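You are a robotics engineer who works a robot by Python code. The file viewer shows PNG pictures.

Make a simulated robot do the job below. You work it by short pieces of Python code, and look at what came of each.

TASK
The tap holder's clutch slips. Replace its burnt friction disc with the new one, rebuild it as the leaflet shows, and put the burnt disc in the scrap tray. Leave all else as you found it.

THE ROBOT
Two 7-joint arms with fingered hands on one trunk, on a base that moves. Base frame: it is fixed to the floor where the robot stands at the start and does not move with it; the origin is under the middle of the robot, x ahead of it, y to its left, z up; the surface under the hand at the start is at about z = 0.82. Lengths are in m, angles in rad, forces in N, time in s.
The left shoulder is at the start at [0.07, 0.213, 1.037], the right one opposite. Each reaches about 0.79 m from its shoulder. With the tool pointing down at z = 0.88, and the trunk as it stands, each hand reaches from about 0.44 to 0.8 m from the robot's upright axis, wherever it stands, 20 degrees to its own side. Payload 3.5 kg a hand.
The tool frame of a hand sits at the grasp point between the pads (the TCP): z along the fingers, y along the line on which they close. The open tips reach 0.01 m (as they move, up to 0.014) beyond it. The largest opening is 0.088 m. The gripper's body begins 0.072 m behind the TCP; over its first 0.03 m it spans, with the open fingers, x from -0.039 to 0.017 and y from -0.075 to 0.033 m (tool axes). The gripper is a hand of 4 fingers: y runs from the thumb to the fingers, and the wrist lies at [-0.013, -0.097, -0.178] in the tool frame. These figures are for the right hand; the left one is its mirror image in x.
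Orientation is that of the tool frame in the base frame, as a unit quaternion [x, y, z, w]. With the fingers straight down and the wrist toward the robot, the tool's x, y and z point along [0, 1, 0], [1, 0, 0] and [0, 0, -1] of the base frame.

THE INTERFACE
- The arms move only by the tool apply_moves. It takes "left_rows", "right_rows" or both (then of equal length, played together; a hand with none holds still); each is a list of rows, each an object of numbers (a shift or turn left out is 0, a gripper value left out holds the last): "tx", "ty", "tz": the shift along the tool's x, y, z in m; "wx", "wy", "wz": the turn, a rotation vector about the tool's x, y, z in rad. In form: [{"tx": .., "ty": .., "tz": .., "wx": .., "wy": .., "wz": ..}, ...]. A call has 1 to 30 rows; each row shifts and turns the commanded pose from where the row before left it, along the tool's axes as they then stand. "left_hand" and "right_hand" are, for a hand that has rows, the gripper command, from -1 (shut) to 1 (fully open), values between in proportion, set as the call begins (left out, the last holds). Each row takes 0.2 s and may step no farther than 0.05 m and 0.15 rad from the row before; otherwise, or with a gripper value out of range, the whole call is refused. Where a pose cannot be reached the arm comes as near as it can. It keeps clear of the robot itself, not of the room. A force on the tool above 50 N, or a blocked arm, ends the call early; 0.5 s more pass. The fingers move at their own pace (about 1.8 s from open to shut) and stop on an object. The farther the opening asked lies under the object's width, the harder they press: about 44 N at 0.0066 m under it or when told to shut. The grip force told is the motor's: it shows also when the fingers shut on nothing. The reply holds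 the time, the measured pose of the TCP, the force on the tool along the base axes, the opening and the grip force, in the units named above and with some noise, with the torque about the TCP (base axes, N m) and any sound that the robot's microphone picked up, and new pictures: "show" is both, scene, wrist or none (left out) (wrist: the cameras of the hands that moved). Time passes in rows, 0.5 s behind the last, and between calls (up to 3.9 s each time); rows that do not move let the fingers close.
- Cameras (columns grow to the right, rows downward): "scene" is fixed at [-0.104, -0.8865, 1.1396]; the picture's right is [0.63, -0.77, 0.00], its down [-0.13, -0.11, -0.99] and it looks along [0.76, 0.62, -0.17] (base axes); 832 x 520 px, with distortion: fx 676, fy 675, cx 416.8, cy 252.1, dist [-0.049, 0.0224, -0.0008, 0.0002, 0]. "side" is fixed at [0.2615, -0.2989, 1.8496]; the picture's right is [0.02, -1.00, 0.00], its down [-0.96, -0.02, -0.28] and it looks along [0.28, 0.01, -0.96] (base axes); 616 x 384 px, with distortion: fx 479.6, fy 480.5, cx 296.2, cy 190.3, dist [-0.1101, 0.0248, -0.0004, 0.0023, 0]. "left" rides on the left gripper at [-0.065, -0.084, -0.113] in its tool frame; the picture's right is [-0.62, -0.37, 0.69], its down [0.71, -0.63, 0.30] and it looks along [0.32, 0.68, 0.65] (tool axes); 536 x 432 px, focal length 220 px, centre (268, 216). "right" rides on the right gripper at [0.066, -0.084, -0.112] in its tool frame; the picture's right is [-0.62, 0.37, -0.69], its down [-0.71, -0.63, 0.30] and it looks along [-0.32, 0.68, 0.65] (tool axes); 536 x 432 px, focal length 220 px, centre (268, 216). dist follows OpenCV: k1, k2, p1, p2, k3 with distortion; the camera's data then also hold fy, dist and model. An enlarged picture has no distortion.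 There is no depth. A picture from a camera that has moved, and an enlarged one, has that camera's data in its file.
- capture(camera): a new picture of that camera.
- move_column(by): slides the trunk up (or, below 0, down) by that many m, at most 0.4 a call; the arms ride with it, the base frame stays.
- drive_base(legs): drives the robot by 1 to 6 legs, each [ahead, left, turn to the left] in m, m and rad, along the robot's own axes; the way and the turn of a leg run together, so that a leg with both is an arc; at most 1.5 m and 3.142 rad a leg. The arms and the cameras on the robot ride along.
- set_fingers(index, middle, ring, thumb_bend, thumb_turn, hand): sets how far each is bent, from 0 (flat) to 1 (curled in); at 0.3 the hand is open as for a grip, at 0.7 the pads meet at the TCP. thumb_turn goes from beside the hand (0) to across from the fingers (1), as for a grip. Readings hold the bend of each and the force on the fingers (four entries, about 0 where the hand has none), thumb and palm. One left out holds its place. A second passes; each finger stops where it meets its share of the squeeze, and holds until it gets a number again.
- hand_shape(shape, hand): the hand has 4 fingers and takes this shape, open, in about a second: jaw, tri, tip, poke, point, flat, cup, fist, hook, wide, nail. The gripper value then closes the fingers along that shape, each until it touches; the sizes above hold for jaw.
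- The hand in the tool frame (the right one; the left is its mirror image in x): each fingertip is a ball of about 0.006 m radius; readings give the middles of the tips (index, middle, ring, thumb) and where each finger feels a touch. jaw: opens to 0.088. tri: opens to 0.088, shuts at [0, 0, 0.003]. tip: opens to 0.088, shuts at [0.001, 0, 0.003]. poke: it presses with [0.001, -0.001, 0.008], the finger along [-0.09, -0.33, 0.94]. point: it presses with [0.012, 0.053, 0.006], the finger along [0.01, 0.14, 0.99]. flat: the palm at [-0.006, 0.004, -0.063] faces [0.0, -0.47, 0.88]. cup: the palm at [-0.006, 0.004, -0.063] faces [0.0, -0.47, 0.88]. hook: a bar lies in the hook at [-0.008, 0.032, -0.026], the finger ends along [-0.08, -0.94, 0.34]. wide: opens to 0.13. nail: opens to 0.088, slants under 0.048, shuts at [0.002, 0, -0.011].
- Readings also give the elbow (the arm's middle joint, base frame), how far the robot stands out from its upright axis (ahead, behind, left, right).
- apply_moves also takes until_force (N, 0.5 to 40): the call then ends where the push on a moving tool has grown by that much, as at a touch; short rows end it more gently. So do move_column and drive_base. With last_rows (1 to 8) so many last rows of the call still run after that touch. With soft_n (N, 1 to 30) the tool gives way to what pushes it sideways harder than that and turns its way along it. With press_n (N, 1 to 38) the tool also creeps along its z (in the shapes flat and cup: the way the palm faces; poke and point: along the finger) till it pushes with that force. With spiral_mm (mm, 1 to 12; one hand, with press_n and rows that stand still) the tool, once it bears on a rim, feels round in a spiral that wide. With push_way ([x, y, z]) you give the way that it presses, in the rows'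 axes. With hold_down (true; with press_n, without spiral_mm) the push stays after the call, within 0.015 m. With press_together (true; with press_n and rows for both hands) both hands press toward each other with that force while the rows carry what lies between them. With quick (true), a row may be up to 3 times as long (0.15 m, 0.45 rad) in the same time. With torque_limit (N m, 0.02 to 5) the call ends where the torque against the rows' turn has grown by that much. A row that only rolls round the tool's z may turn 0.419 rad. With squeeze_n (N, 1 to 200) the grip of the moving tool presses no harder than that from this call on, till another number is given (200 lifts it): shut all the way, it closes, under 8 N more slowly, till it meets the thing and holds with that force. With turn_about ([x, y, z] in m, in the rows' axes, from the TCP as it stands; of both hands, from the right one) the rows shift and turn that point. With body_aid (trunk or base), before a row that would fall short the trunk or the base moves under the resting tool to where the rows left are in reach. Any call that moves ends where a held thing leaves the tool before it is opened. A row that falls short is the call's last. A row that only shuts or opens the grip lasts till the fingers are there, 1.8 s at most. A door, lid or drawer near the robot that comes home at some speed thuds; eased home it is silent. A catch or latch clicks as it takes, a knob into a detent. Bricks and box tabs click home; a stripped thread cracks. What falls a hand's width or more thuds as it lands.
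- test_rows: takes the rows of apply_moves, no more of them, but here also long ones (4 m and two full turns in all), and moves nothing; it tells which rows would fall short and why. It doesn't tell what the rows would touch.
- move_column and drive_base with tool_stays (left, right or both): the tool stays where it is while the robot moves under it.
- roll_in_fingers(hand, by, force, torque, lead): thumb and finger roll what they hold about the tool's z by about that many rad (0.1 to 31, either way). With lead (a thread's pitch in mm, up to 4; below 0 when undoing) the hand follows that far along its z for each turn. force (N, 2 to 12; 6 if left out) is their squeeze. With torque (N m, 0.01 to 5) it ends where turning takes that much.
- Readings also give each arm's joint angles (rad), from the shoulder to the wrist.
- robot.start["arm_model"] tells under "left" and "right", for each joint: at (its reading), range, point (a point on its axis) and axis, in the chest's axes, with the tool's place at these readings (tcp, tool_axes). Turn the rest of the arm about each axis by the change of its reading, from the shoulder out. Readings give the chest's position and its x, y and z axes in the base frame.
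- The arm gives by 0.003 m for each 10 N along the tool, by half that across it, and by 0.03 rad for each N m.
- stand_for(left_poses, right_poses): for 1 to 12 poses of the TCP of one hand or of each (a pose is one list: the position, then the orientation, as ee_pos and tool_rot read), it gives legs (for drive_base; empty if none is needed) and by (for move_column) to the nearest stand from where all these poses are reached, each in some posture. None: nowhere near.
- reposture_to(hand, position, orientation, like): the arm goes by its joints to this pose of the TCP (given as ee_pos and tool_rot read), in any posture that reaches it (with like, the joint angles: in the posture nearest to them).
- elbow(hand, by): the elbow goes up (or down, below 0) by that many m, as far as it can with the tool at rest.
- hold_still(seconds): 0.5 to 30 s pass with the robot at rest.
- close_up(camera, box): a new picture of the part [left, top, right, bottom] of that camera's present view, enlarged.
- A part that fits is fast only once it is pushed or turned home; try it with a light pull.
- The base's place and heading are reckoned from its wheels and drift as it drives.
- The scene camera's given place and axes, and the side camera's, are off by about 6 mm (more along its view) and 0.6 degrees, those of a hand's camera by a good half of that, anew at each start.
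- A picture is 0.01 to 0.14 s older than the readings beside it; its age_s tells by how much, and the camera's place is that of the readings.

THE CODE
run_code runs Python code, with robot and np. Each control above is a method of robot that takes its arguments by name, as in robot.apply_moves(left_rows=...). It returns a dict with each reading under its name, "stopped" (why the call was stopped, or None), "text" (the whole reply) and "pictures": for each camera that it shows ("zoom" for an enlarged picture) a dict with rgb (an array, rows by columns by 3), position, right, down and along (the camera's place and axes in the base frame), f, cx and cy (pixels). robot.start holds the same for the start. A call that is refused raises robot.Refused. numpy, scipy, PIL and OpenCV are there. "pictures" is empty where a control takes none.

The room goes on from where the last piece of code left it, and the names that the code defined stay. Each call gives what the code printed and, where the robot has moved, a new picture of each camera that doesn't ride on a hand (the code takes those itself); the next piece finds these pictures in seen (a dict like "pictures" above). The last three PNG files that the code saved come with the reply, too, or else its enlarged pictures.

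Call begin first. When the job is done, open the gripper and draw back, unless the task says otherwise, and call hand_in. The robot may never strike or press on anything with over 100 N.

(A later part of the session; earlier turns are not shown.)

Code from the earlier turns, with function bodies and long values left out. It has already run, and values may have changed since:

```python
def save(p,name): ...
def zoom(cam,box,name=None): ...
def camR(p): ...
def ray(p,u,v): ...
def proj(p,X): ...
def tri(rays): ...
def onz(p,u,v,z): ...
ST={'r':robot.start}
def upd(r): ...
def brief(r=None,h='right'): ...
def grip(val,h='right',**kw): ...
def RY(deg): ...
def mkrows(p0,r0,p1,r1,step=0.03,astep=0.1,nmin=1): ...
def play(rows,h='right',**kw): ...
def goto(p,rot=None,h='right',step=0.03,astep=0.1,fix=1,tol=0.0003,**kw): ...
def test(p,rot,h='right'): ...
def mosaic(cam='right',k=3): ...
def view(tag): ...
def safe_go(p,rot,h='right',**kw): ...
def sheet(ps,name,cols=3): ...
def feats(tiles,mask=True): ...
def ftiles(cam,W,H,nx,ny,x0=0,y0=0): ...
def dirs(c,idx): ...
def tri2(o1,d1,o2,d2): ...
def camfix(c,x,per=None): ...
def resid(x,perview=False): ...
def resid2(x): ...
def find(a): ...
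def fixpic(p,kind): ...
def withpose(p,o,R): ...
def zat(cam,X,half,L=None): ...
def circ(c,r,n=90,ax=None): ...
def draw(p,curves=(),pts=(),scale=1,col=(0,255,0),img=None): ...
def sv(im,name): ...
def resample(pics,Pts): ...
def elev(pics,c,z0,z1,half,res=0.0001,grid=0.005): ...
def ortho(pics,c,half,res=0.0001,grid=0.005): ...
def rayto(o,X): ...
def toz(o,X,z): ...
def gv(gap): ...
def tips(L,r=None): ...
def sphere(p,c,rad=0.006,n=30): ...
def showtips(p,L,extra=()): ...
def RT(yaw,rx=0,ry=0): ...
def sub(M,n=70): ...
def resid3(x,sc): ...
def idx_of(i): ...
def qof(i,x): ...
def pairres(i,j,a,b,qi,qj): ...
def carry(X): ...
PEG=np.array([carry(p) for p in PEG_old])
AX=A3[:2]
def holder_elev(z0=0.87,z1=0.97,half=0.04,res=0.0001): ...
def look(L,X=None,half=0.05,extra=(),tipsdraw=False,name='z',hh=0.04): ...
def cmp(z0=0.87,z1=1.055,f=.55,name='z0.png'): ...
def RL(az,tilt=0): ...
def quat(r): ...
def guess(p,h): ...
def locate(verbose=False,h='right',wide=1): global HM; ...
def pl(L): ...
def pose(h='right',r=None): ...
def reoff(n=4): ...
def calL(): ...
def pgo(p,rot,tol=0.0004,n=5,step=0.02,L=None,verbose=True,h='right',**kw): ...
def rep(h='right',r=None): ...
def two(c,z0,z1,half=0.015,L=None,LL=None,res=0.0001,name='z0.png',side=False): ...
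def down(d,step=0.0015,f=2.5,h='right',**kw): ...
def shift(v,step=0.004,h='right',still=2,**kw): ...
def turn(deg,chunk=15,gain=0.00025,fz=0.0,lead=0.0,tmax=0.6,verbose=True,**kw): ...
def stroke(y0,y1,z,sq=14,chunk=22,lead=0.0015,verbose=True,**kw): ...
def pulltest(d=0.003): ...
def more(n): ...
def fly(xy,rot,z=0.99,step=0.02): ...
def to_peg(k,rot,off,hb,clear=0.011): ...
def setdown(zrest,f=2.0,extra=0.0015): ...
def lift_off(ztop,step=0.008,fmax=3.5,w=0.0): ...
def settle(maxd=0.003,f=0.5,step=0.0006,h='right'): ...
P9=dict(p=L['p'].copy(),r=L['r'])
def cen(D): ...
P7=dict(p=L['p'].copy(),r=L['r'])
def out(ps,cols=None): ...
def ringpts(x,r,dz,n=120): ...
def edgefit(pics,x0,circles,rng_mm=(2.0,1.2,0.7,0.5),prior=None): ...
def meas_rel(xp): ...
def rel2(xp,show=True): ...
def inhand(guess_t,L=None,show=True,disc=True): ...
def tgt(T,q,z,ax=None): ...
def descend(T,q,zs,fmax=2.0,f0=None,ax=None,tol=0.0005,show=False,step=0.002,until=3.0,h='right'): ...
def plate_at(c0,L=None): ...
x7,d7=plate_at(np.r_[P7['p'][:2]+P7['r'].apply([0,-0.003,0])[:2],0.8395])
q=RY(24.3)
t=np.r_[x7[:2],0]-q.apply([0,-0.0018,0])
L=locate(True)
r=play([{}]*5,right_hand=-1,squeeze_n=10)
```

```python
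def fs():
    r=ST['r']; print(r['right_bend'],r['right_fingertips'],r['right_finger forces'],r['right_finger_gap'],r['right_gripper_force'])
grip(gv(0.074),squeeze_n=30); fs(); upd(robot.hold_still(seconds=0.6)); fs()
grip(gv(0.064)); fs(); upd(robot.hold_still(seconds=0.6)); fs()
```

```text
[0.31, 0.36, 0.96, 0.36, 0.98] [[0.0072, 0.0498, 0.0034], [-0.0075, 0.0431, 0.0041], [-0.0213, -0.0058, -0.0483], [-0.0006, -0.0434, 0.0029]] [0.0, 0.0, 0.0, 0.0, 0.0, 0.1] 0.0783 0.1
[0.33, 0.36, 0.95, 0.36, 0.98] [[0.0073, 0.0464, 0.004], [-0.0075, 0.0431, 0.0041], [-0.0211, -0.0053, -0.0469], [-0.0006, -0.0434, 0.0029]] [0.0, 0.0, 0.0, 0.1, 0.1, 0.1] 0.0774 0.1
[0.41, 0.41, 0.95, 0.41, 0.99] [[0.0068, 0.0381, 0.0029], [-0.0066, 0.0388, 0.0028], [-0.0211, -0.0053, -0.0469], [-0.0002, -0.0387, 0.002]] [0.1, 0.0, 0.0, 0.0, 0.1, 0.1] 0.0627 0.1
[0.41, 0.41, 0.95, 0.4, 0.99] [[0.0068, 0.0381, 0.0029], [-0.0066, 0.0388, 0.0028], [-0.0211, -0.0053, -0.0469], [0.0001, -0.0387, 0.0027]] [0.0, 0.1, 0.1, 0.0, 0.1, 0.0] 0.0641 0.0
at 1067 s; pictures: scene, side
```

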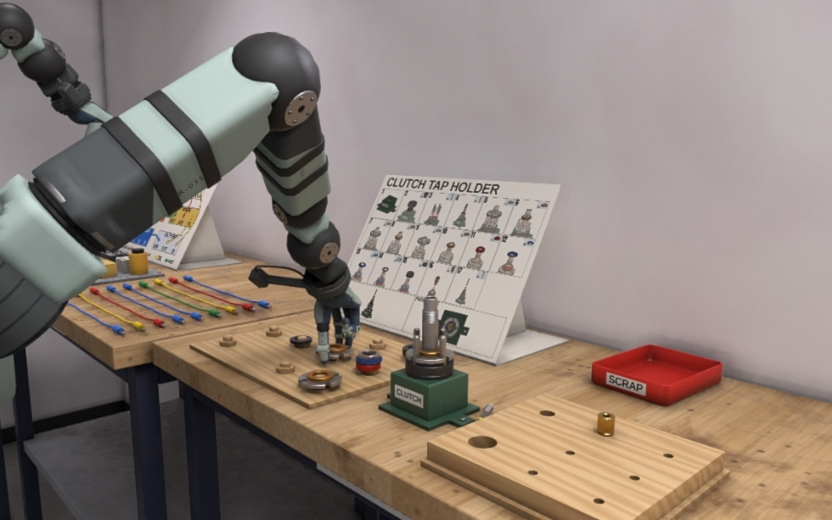

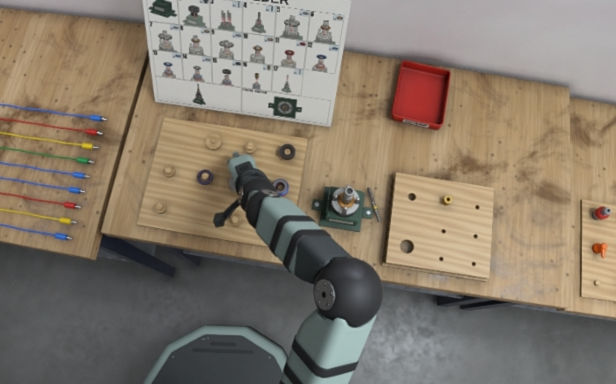

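```python
grip(-1,squeeze_n=10); fs(); upd(robot.hold_still(seconds=0.8)); fs(); rep()
```

```text
[0.47, 0.47, 0.96, 0.45, 0.99] [[0.008, 0.0307, 0.0032], [-0.0075, 0.0312, 0.0038], [-0.021, -0.0059, -0.0483], [0.0005, -0.0349, 0.0035]] [3.9, 2.6, 0.0, 0.0, 6.8, 0.0] 0.0522 9.6
[0.47, 0.48, 1.0, 0.46, 1.0] [[0.008, 0.0307, 0.0032], [-0.0075, 0.0312, 0.0038], [-0.0206, -0.0058, -0.0528], [0.0005, -0.0349, 0.0035]] [4.8, 4.5, 0.0, 0.0, 9.4, 0.0] 0.0517 10.2
  r stop=None pos=[ 0.5709 -0.1818  0.8417] F=[-0.01, -0.23, 0.25] T=[0.01, 0.02, 0.02] gap=0.0517 gf=10.2 ff=[4.8, 4.5, 0.0, 0.0, 9.4, 0.0]
     touch [[0.0069, 0.0278, 0.0031], [-0.006, 0.0274, 0.0027], None, [0.0, -0.0303, 0.0033]] []
at 1069 s; pictures: scene, side
```

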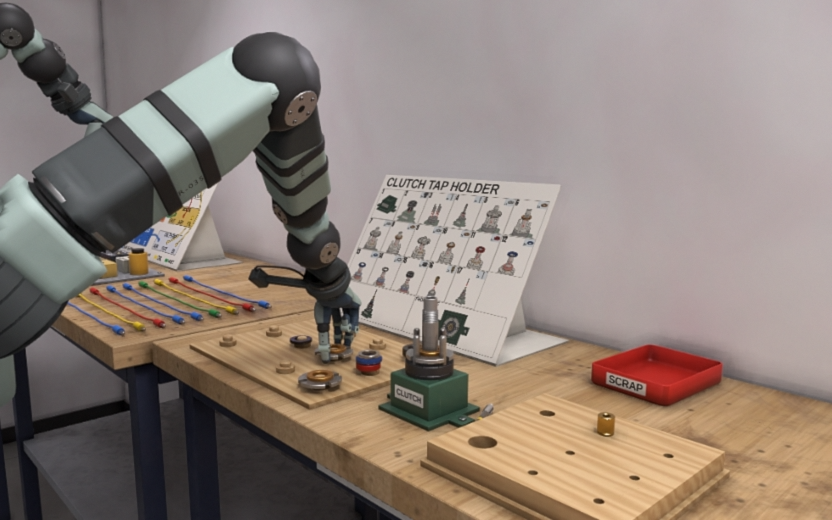

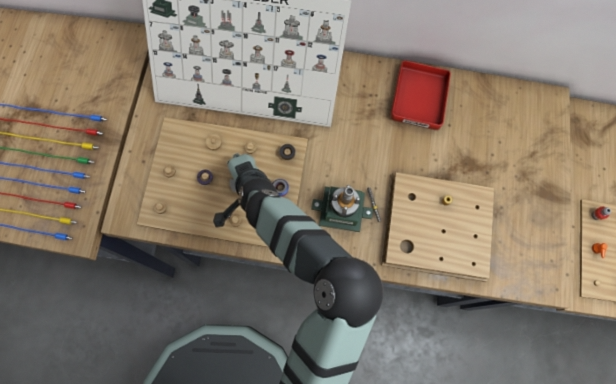

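```python
shift([0,0,0.010],step=0.002); rep()
shift([0,0,0.06],step=0.008); rep()
T7,Td7,x,ph=inhand([0,-0.0018,0.0015])
```

```text
r stop=None pos=[ 0.5711 -0.1807  0.8505] F=[0.2, 0.23, -0.89] T=[-0.01, -0.01, 0.01] gap=0.0517 gf=10.2 ff=[4.9, 4.4, 0.0, 0.0, 9.3, 0.0]
     touch [[0.0075, 0.028, 0.0031], [-0.0073, 0.0268, 0.0024], None, [-0.0005, -0.0299, 0.003]] ["right joints allow a turn about the tool's z of: [1.745, -2.269]"]
  r stop=None pos=[ 0.572  -0.1795  0.911 ] F=[0.09, -0.03, -0.85] T=[0.02, 0.0, -0.02] gap=0.0513 gf=9.8 ff=[5.0, 4.6, 0.1, 0.1, 9.4, 0.0]
     touch [[0.006, 0.0269, 0.0044], [-0.0072, 0.0267, 0.0035], None, [0.0002, -0.0303, 0.0026]] ["right joints allow a turn about the tool's z of: [1.571, -2.094]"]
  loc n 452 tcp [ 0.5729 -0.1795  0.91  ] rot [-0.14 -0.25 24.27] read [ 0.572  -0.1795  0.911 ] F [0.09, -0.03, -0.85]
plate [ 0.5717 -0.1792  0.9083 -0.0285 -0.0026] e 0.06 tool [ 0.7352 -0.9086  1.6325] disc tool [ 0.6645 -0.5967 -3.2022] tilt deg [-1.6345 -0.1507]
at 1073 s; pictures: scene, side, p48.png
```

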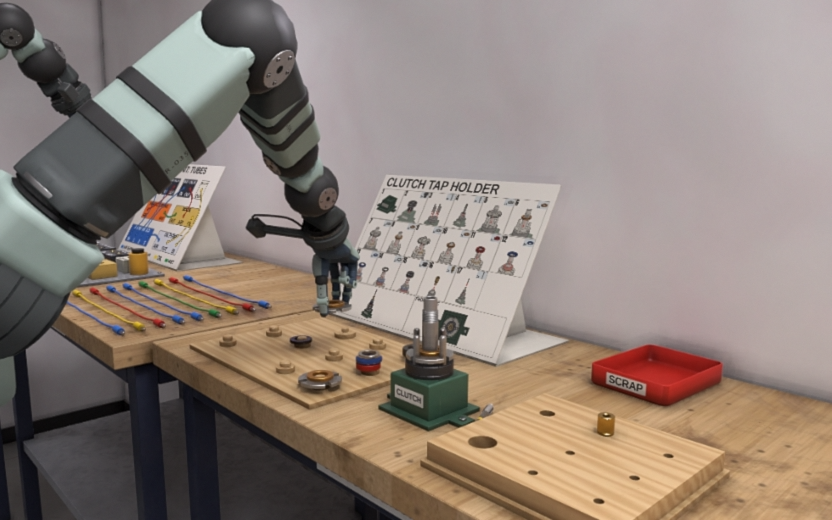

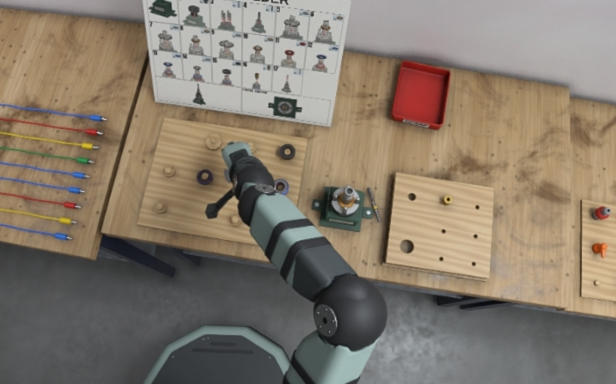

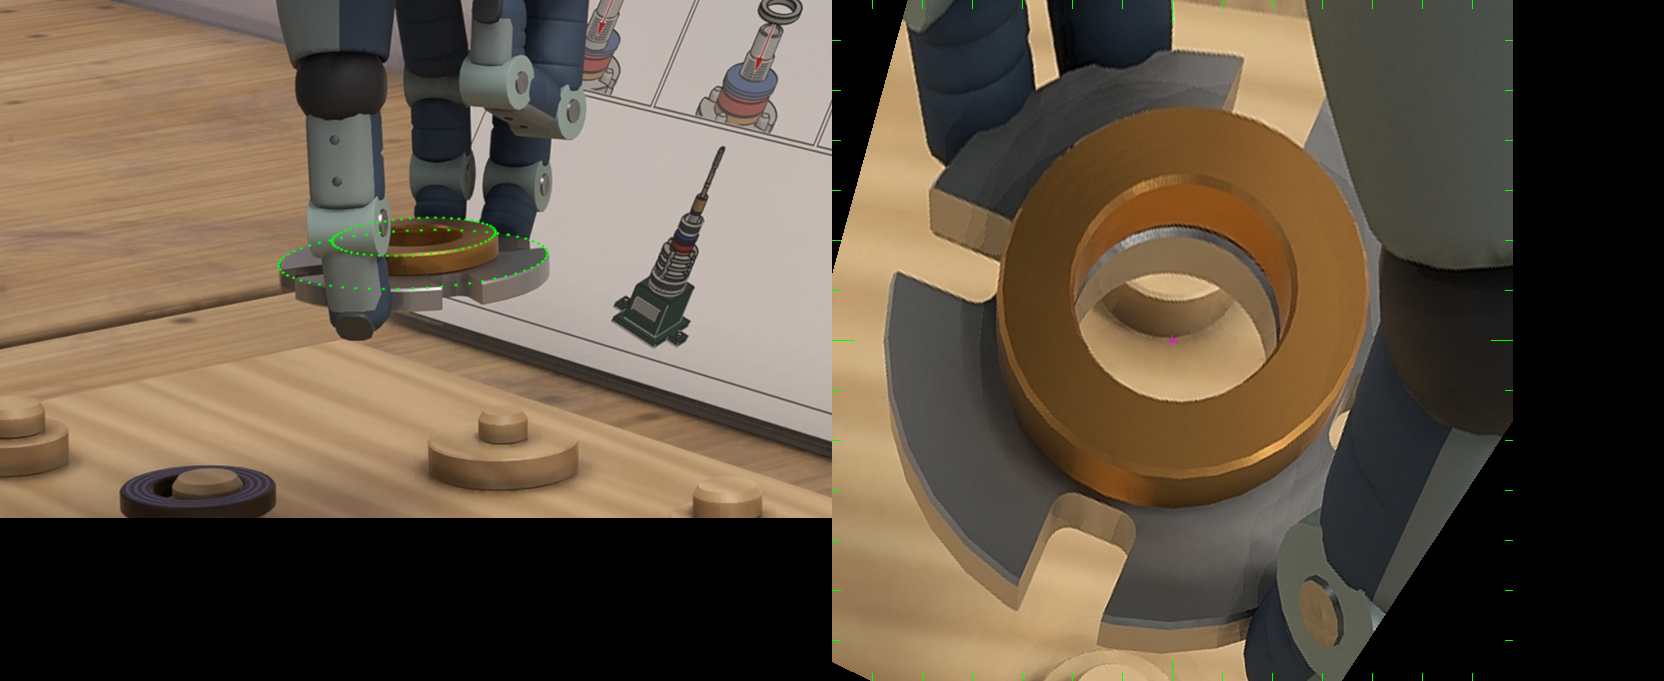

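```python
q=RT(-49.8,-0.7,1.4)
goto([0.572,-0.18,1.0],fix=0,step=0.012)
safe_go(tgt(T7,q,0.995),q,fix=0,step=0.012,astep=0.07); rep()
L=pgo(tgt(T7,q,0.974),q,tol=0.0004,step=0.006)
T7b,Td7b,x,ph=inhand(T7,L)
```

```text
r stop=None pos=[ 0.5225 -0.4028  0.9985] F=[0.6, 0.1, -0.9] T=[0.0, 0.01, -0.07] gap=0.0513 gf=9.9 ff=[4.9, 4.3, 0.0, 0.1, 9.3, 0.0]
     touch [[0.0069, 0.0268, 0.0036], [-0.0065, 0.0267, 0.0025], None, [0.0002, -0.0304, 0.0035]] ["right joints allow a turn about the tool's z of: [1.745, -3.316]"]
  loc n 571 tcp [ 0.5214 -0.4039  0.975 ] rot [  1.46  -0.98 -49.82] read [ 0.5222 -0.4038  0.9752] F [-0.5, 0.1, -0.3]
plate [ 0.5209 -0.403   0.9737  0.026  -0.0377] e 0.07 tool [ 0.248  -1.0704  1.2353] disc tool [ 0.3337 -0.763  -3.3621] tilt deg [ 1.4901 -2.1596]
at 1082 s; pictures: scene, side, p49.png
```

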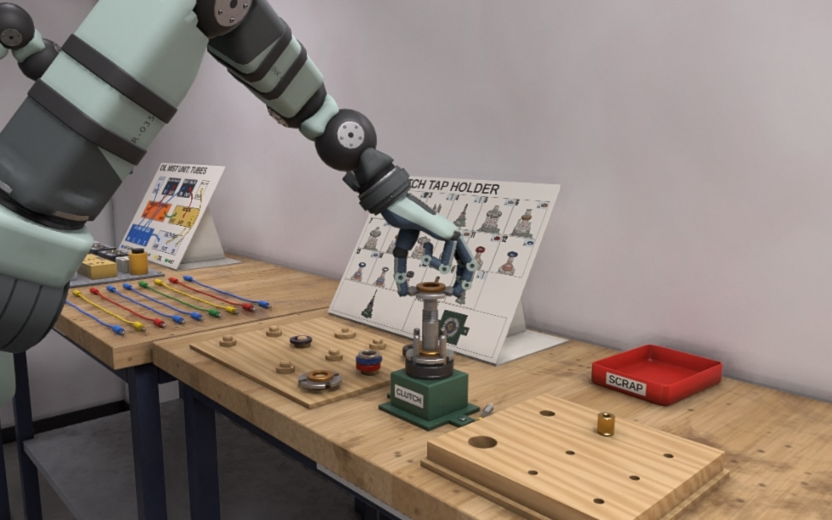

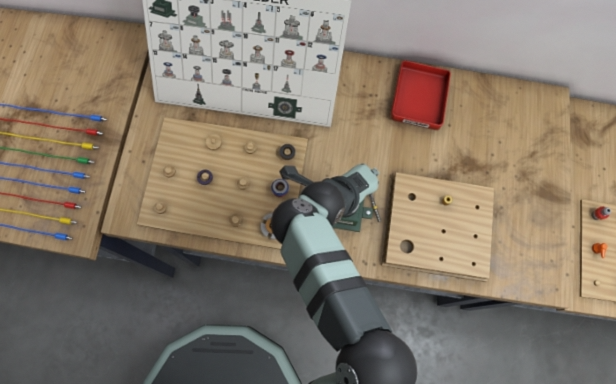

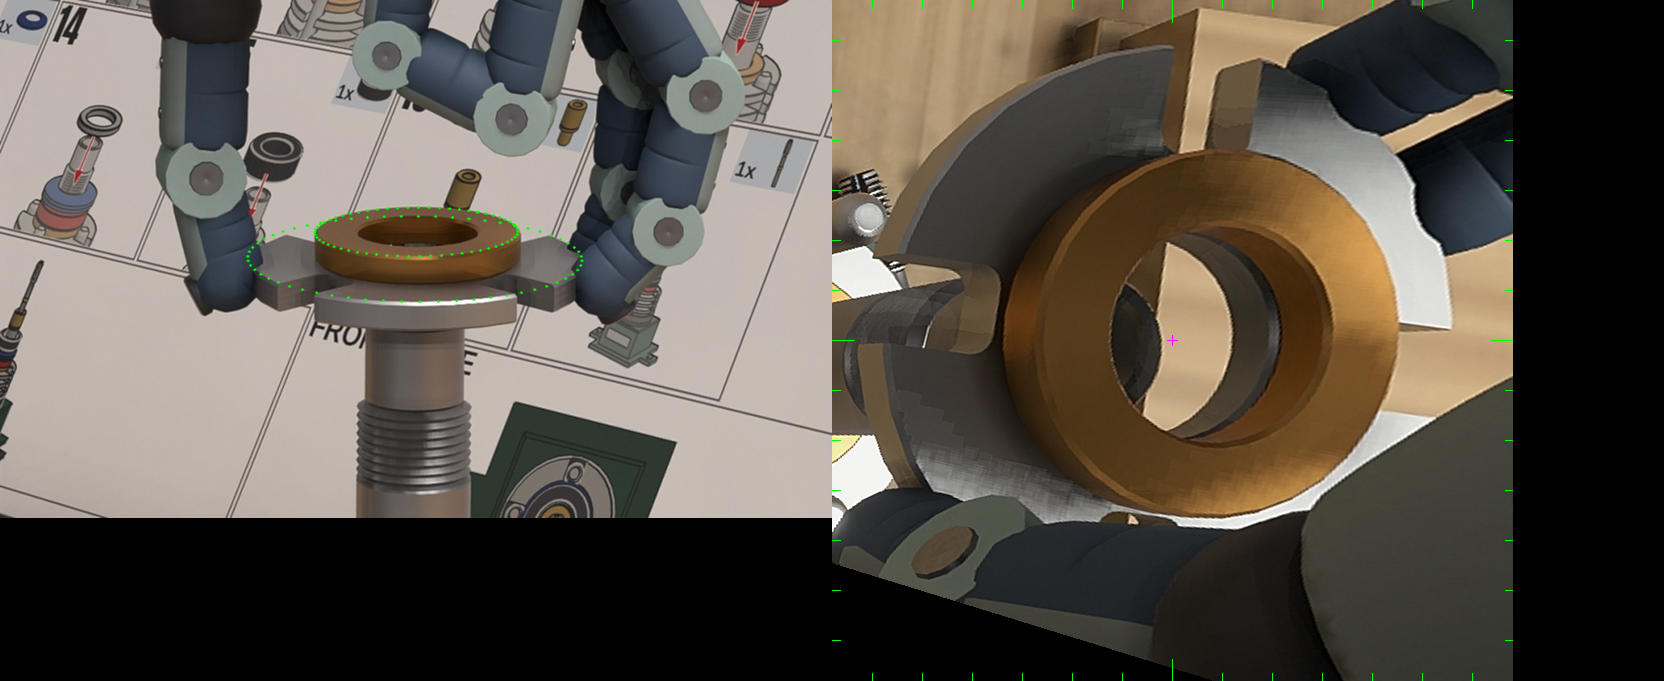

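```python
q=RT(-49.8,-0.7,-1.1); T7=np.array([0.0003,-0.0010,0.0013])
L=pgo(tgt(T7,q,0.972),q,tol=0.0004,step=0.006)
T7b,Td7b,x,ph=inhand(T7,L)
```

```text
loc n 616 tcp [ 0.5213 -0.4038  0.9735] rot [ -0.99  -0.6  -49.69] read [ 0.5193 -0.4041  0.9738] F [-0.2, 0.7, -0.7]
plate [ 0.5207 -0.4019  0.973   0.0207 -0.0296] e 0.13 tool [ 0.789  -1.8513  0.4566] disc tool [ 1.1663 -1.7365 -4.7502] tilt deg [ 1.1856 -1.6962]
at 1084 s; pictures: scene, side, p50.png
```

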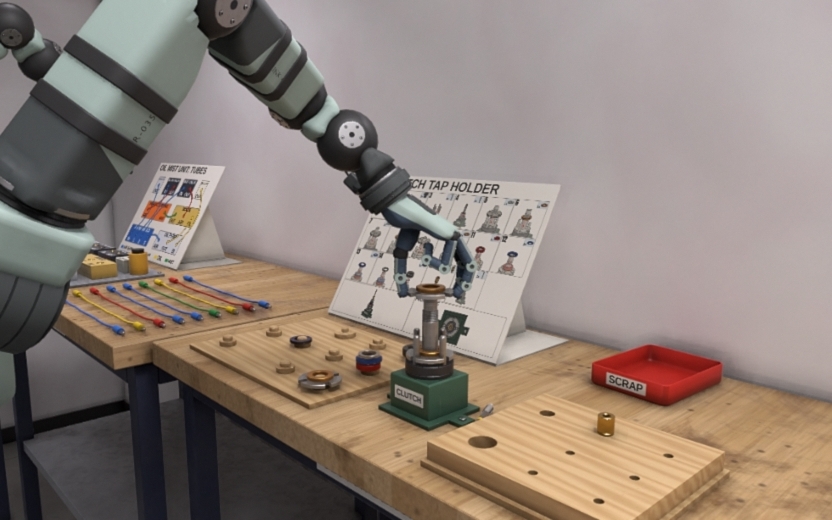

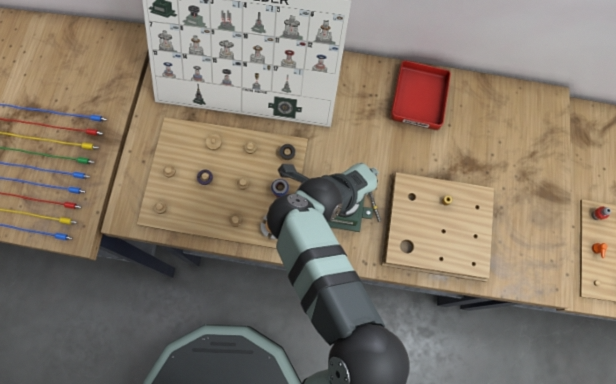

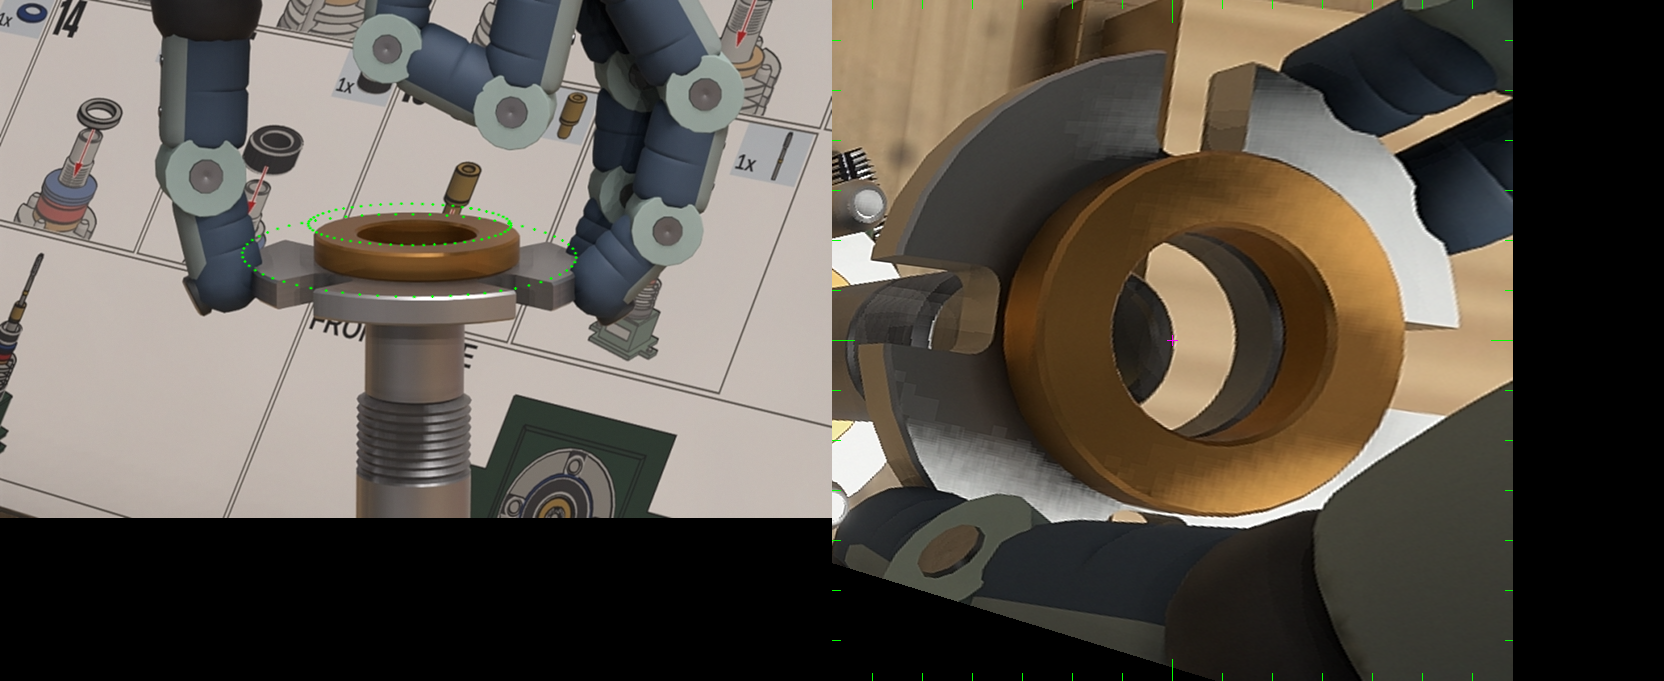

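```python
T7=np.array([0.0003,-0.0008,0.0014])
F0=np.array(upd(robot.hold_still(seconds=1.0))['right_mean force']); print(F0)
ok,L=descend(T7,q,[0.969,0.965,0.961,0.957,0.955,0.9525,0.950,0.9475,0.945,0.942,0.938,0.933,0.928],f0=F0,step=0.0015)
out([holder_elev(0.90,0.96,0.045),zat('right',[*AX,0.925],0.04,L)])
```

```text
[-0.29 -0.04 -1.22]
  z 0.9689 off [0.075  0.5608] yaw -49.7 n 616 dF [0.1  0.34 0.29] ff [5.3, 4.3, 0.0, 0.0, 9.6, 0.0] []
  z 0.9638 off [-0.0367  0.0728] yaw -49.7 n 586 dF [0.35 0.06 0.68] ff [5.4, 4.3, 0.0, 0.0, 9.7, 0.1] []
  z 0.9610 off [0.0207 0.0732] yaw -50.2 n 588 dF [ 0.32 -0.07  0.17] ff [5.4, 4.3, 0.0, 0.2, 9.6, 0.1] []
  z 0.9580 off [0.4796 0.1777] yaw -49.7 n 569 dF [ 0.28 -0.18  0.38] ff [5.5, 4.3, 0.0, 0.0, 9.7, 0.1] []
  z 0.9549 off [ 0.9761 -0.3255] yaw -49.7 n 584 dF [ 0.3  -0.01  0.42] ff [5.4, 4.3, 0.0, 0.0, 9.7, 0.0] []
  z 0.9523 off [-0.1402 -0.4372] yaw -49.7 n 530 dF [0.13 0.07 0.38] ff [4.8, 4.8, 0.1, 0.0, 9.6, 0.0] []
  z 0.9499 off [-0.506  -0.0729] yaw -49.7 n 564 dF [ 0.55  0.17 -0.05] ff [4.9, 4.6, 0.1, 0.0, 9.5, 0.0] []
  z 0.9473 off [-0.6864  0.3051] yaw -50.0 n 575 dF [ 0.56 -1.03  0.39] ff [6.0, 4.5, 0.0, 0.0, 9.3, 0.1] []
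  z 0.9451 off [0.5781 0.1943] yaw -50.0 n 574 dF [ 0.35 -0.1   0.02] ff [5.8, 4.5, 0.1, 0.1, 10.1, 0.0] []
  z 0.9430 off [ 0.2628 -0.2974] yaw -49.5 n 557 dF [0.43 0.32 0.15] ff [5.9, 4.4, 0.0, 0.0, 10.1, 0.0] []
  z 0.9373 off [-0.113   0.5377] yaw -50.0 n 561 dF [ 0.54 -0.17  0.21] ff [5.0, 4.8, 0.0, 0.0, 9.5, 0.0] []
  z 0.9331 off [-0.282  -0.6372] yaw -49.5 n 502 dF [0.48 0.71 0.35] ff [5.1, 4.3, 0.0, 0.0, 9.3, 0.0] []
  z 0.9281 off [-0.3369  0.3998] yaw -49.9 n 568 dF [ 0.24 -0.78  0.6 ] ff [5.4, 5.1, 0.1, 0.0, 9.1, 0.1] []
at 1110 s; pictures: scene, side, p51.png
```

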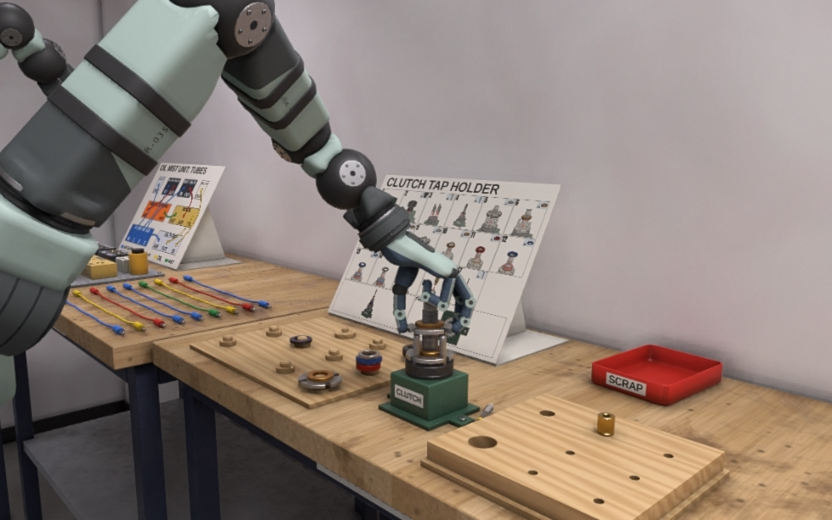

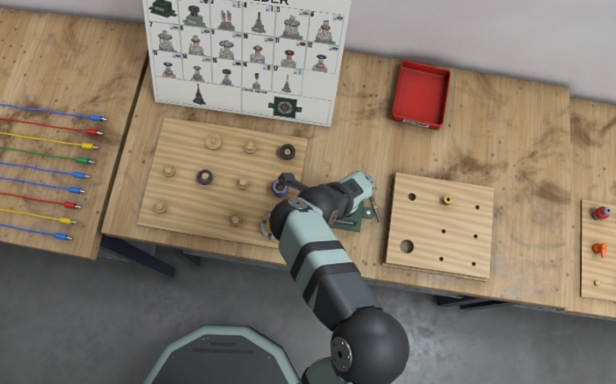

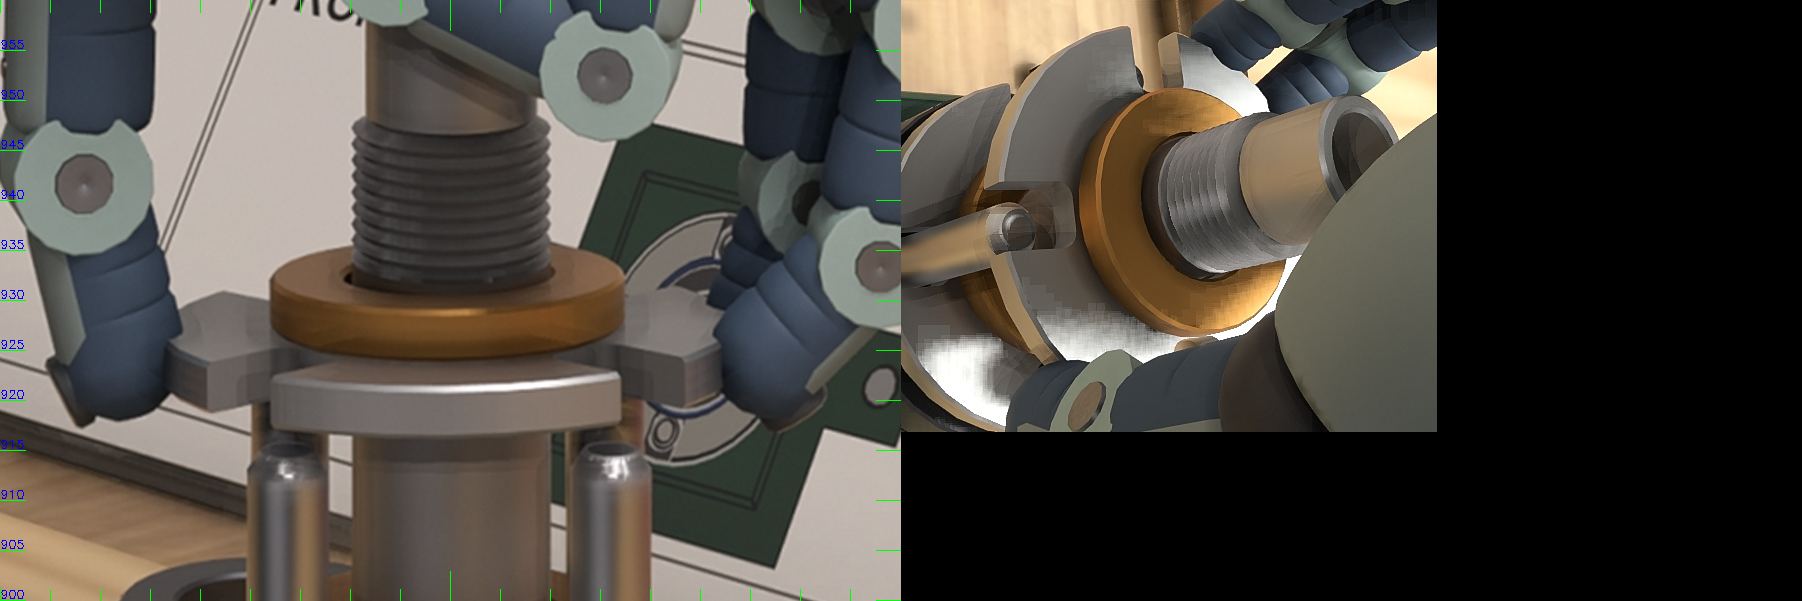

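```python
q=RT(-49.8,0.0,1.5)
ok,L=descend(T7,q,[0.9275],f0=F0,step=0.0015); E1=holder_elev(0.90,0.95,0.045)
ok,L=descend(T7,q,[0.926,0.924,0.922,0.920,0.917,0.913,0.909],f0=F0,step=0.0015)
out([E1,holder_elev(0.89,0.95,0.045)])
```

```text
z 0.9263 off [0.028  0.0627] yaw -49.8 n 389 dF [ 0.08 -0.3   0.34] ff [5.9, 3.8, 0.1, 0.1, 9.5, 0.1] []
  z 0.9263 off [0.0591 0.065 ] yaw -49.8 n 364 dF [0.11 0.07 0.12] ff [5.8, 3.9, 0.1, 0.1, 9.7, 0.1] []
  z 0.9245 off [ 0.2503 -0.2619] yaw -49.8 n 556 dF [ 0.18 -0.02 -0.16] ff [5.9, 3.7, 0.0, 0.1, 9.7, 0.0] []
  z 0.9232 off [ 0.2188 -0.0375] yaw -49.8 n 557 dF [-0.33  0.19  0.35] ff [5.9, 4.0, 0.0, 0.0, 9.8, 0.0] []
  z 0.9189 off [0.0062 0.5224] yaw -49.8 n 539 dF [-0.1  -0.56  0.44] ff [6.0, 4.0, 0.0, 0.0, 9.7, 0.0] []
  z 0.9172 off [ 0.2033 -0.2672] yaw -49.8 n 499 dF [-0.24  0.12 -0.01] ff [5.5, 4.8, 0.0, 0.0, 10.2, 0.1] []
  z 0.9131 off [-0.0084 -0.0554] yaw -49.8 n 527 dF [ 0.22 -0.28  0.26] ff [5.6, 4.6, 0.1, 0.0, 10.0, 0.1] []
  z 0.9085 off [-0.0805  0.0382] yaw -49.8 n 541 dF [ 0.02 -0.5   0.35] ff [5.8, 4.7, 0.0, 0.0, 10.0, 0.1] []
at 1123 s; pictures: scene, side, p52.png
```

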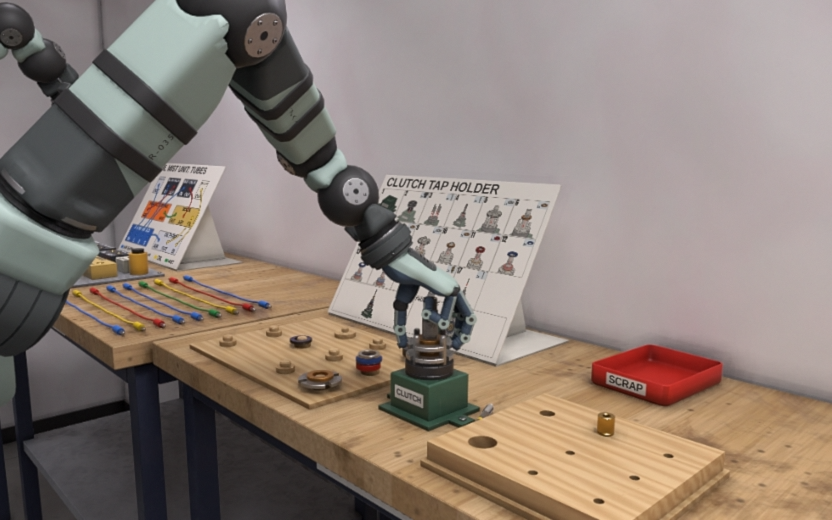

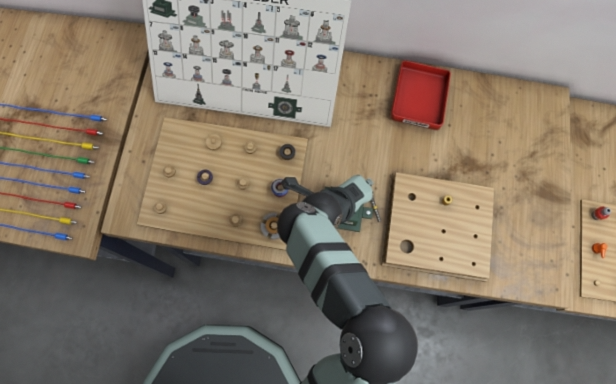

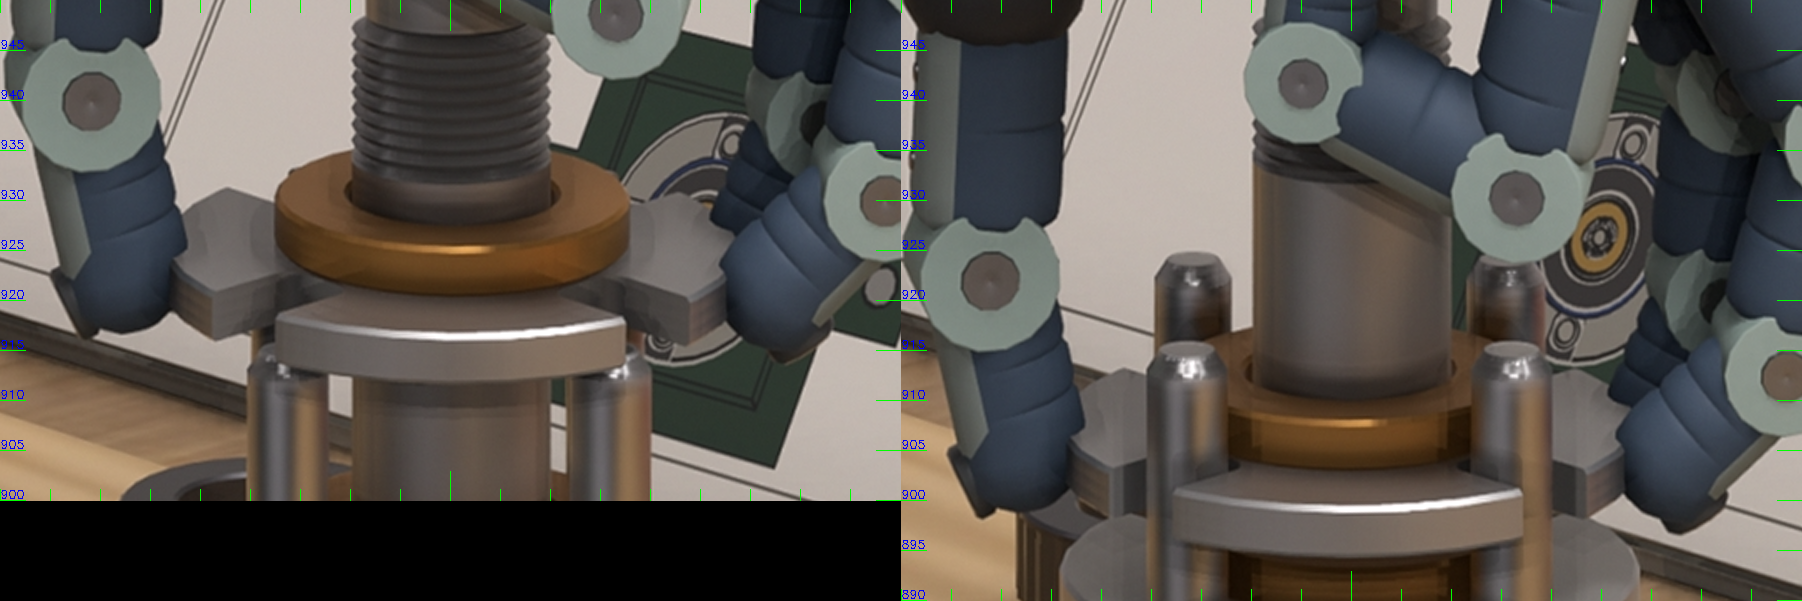

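```python
ok,L=descend(T7,q,[0.9065,0.905,0.904],f0=F0,step=0.001,fmax=1.5,until=2.0); rep()
grip(gv(0.068)); upd(robot.hold_still(seconds=0.6)); rep(); fs()
E1=holder_elev(0.88,0.94,0.045)
shift([0,0,0.006],step=0.002); rep()
ok=lift_off(0.99,step=0.03)
out([E1,holder_elev(0.88,0.94,0.045)])
```

```text
z 0.9064 off [0.4389 0.0642] yaw -49.8 n 514 dF [-0.53 -0.45  0.15] ff [5.4, 3.9, 0.0, 0.0, 9.5, 0.0] []
  z 0.9054 off [ 0.4716 -0.396 ] yaw -49.8 n 497 dF [-0.53 -0.31  0.54] ff [5.4, 4.3, 0.1, 0.1, 9.8, 0.0] []
  z 0.9043 off [-0.661  -0.1059] yaw -49.8 n 485 dF [ 0.68 -0.14  1.15] ff [5.6, 4.6, 0.0, 0.0, 9.6, 0.0] []
  r stop=None pos=[ 0.5194 -0.4036  0.9064] F=[0.39, -0.18, -0.07] T=[0.04, 0.02, 0.02] gap=0.051 gf=10.1 ff=[5.6, 4.6, 0.0, 0.0, 9.6, 0.0]
     touch [[0.0068, 0.0263, 0.0025], [-0.0068, 0.0264, 0.0032], None, [-0.0008, -0.03, 0.0031]] ["right joints allow a turn about the tool's z of: [3.491, -4.712]"]
  r stop=None pos=[ 0.5199 -0.4044  0.9054] F=[0.32, 0.1, 0.26] T=[0.0, 0.01, 0.0] gap=0.0686 gf=0.1 ff=[0.1, 0.0, 0.0, 0.0, 0.1, 0.1]
     touch None []
[0.39, 0.39, 0.95, 0.38, 0.99] [[0.0083, 0.0392, 0.003], [-0.0084, 0.0401, 0.0029], [-0.021, -0.006, -0.0474], [-0.0015, -0.0413, 0.0031]] [0.1, 0.0, 0.0, 0.0, 0.1, 0.1] 0.0686 0.1
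  r stop=None pos=[ 0.5199 -0.4045  0.9112] F=[0.21, 0.03, -0.25] T=[-0.03, 0.0, 0.02] gap=0.0686 gf=0.0 ff=[0.0, 0.1, 0.1, 0.0, 0.0, 0.0]
     touch None ["right joints allow a turn about the tool's z of: [3.491, -4.712]"]
  z 0.9419 [ 0.5196 -0.4049] [0.01, 0.09, -0.07] [0.0, 0.1, 0.1, 0.1, 0.1, 0.0] 0.0686
  z 0.9714 [ 0.5201 -0.4034] [-0.4, -0.1, 0.18] [0.1, 0.1, 0.0, 0.0, 0.0, 0.0] 0.0686
  z 0.9909 [ 0.5213 -0.4017] [0.0, -0.02, 0.27] [0.0, 0.0, 0.0, 0.0, 0.0, 0.1] 0.0686
at 1142 s; pictures: scene, side, p53.png
```

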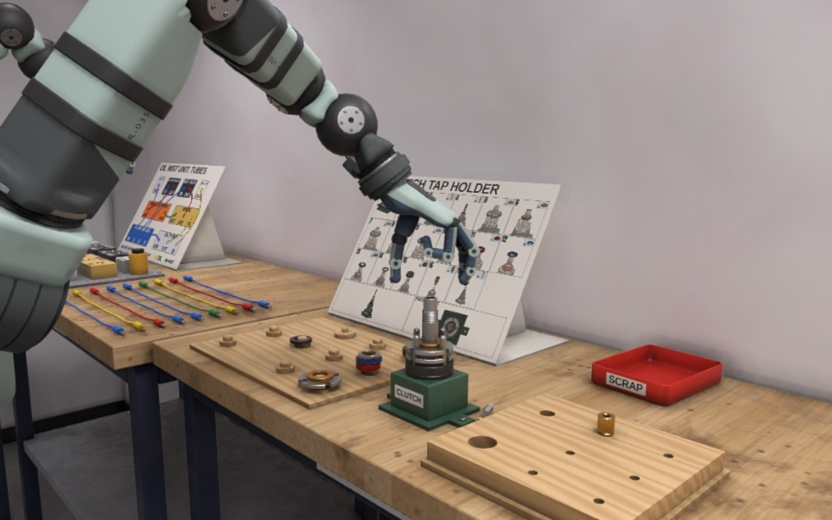

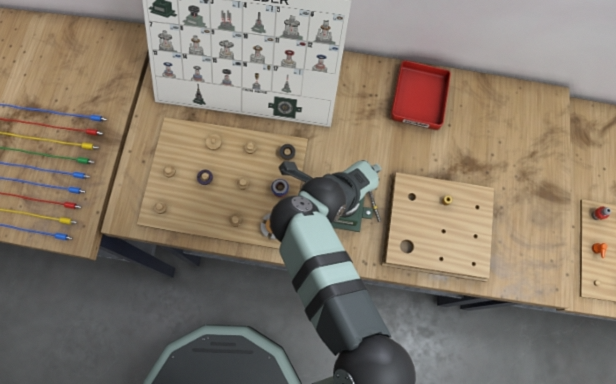

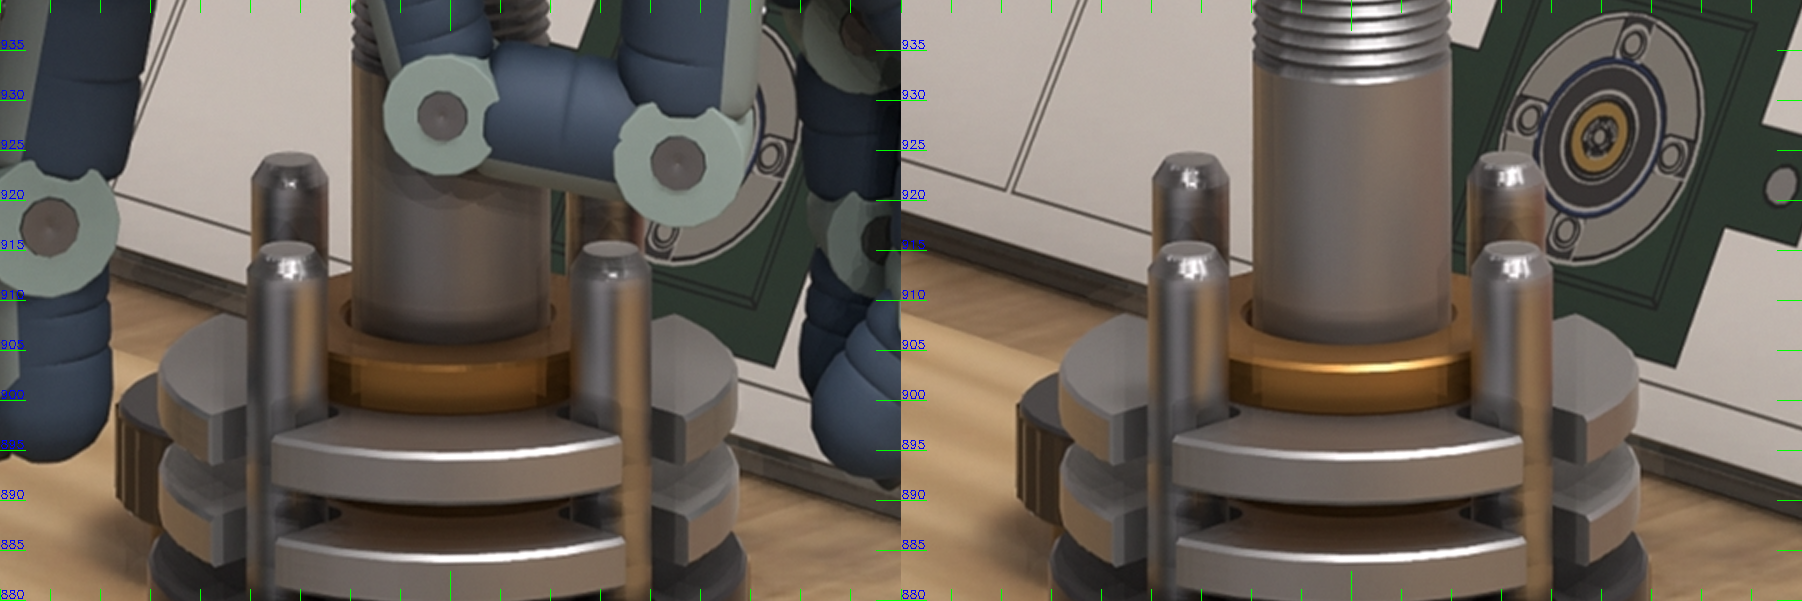

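```python
grip(gv(0.066),squeeze_n=30)
q=RY(25); fly(P9['p'],q,z=1.0,step=0.02); 
goto([*P9['p'][:2],0.93],q,fix=0,step=0.02)
x9,d9=plate_at(np.r_[P9['p'][:2]+P9['r'].apply([0,-0.0015,0])[:2],0.8395]); fs()
```

```text
loc n 418 tcp [ 0.4791 -0.2561  0.9294] rot [ 0.03  0.03 25.27] read [ 0.4797 -0.2566  0.9305] F [0.0, -0.2, 0.4]
plate [ 0.4758 -0.2551  0.8396  0.0057  0.0094] 0.10895651351767795 disc rel [ 0.1881 -0.0001  4.8289] 0.08679655628656979
[0.4, 0.4, 0.95, 0.39, 0.99] [[0.0067, 0.0392, 0.0031], [-0.0081, 0.0389, 0.0031], [-0.021, -0.006, -0.0474], [-0.0007, -0.0395, 0.0035]] [0.1, 0.0, 0.1, 0.0, 0.1, 0.1] 0.0668 0.1
at 1147 s; pictures: scene, side, p54.png
```

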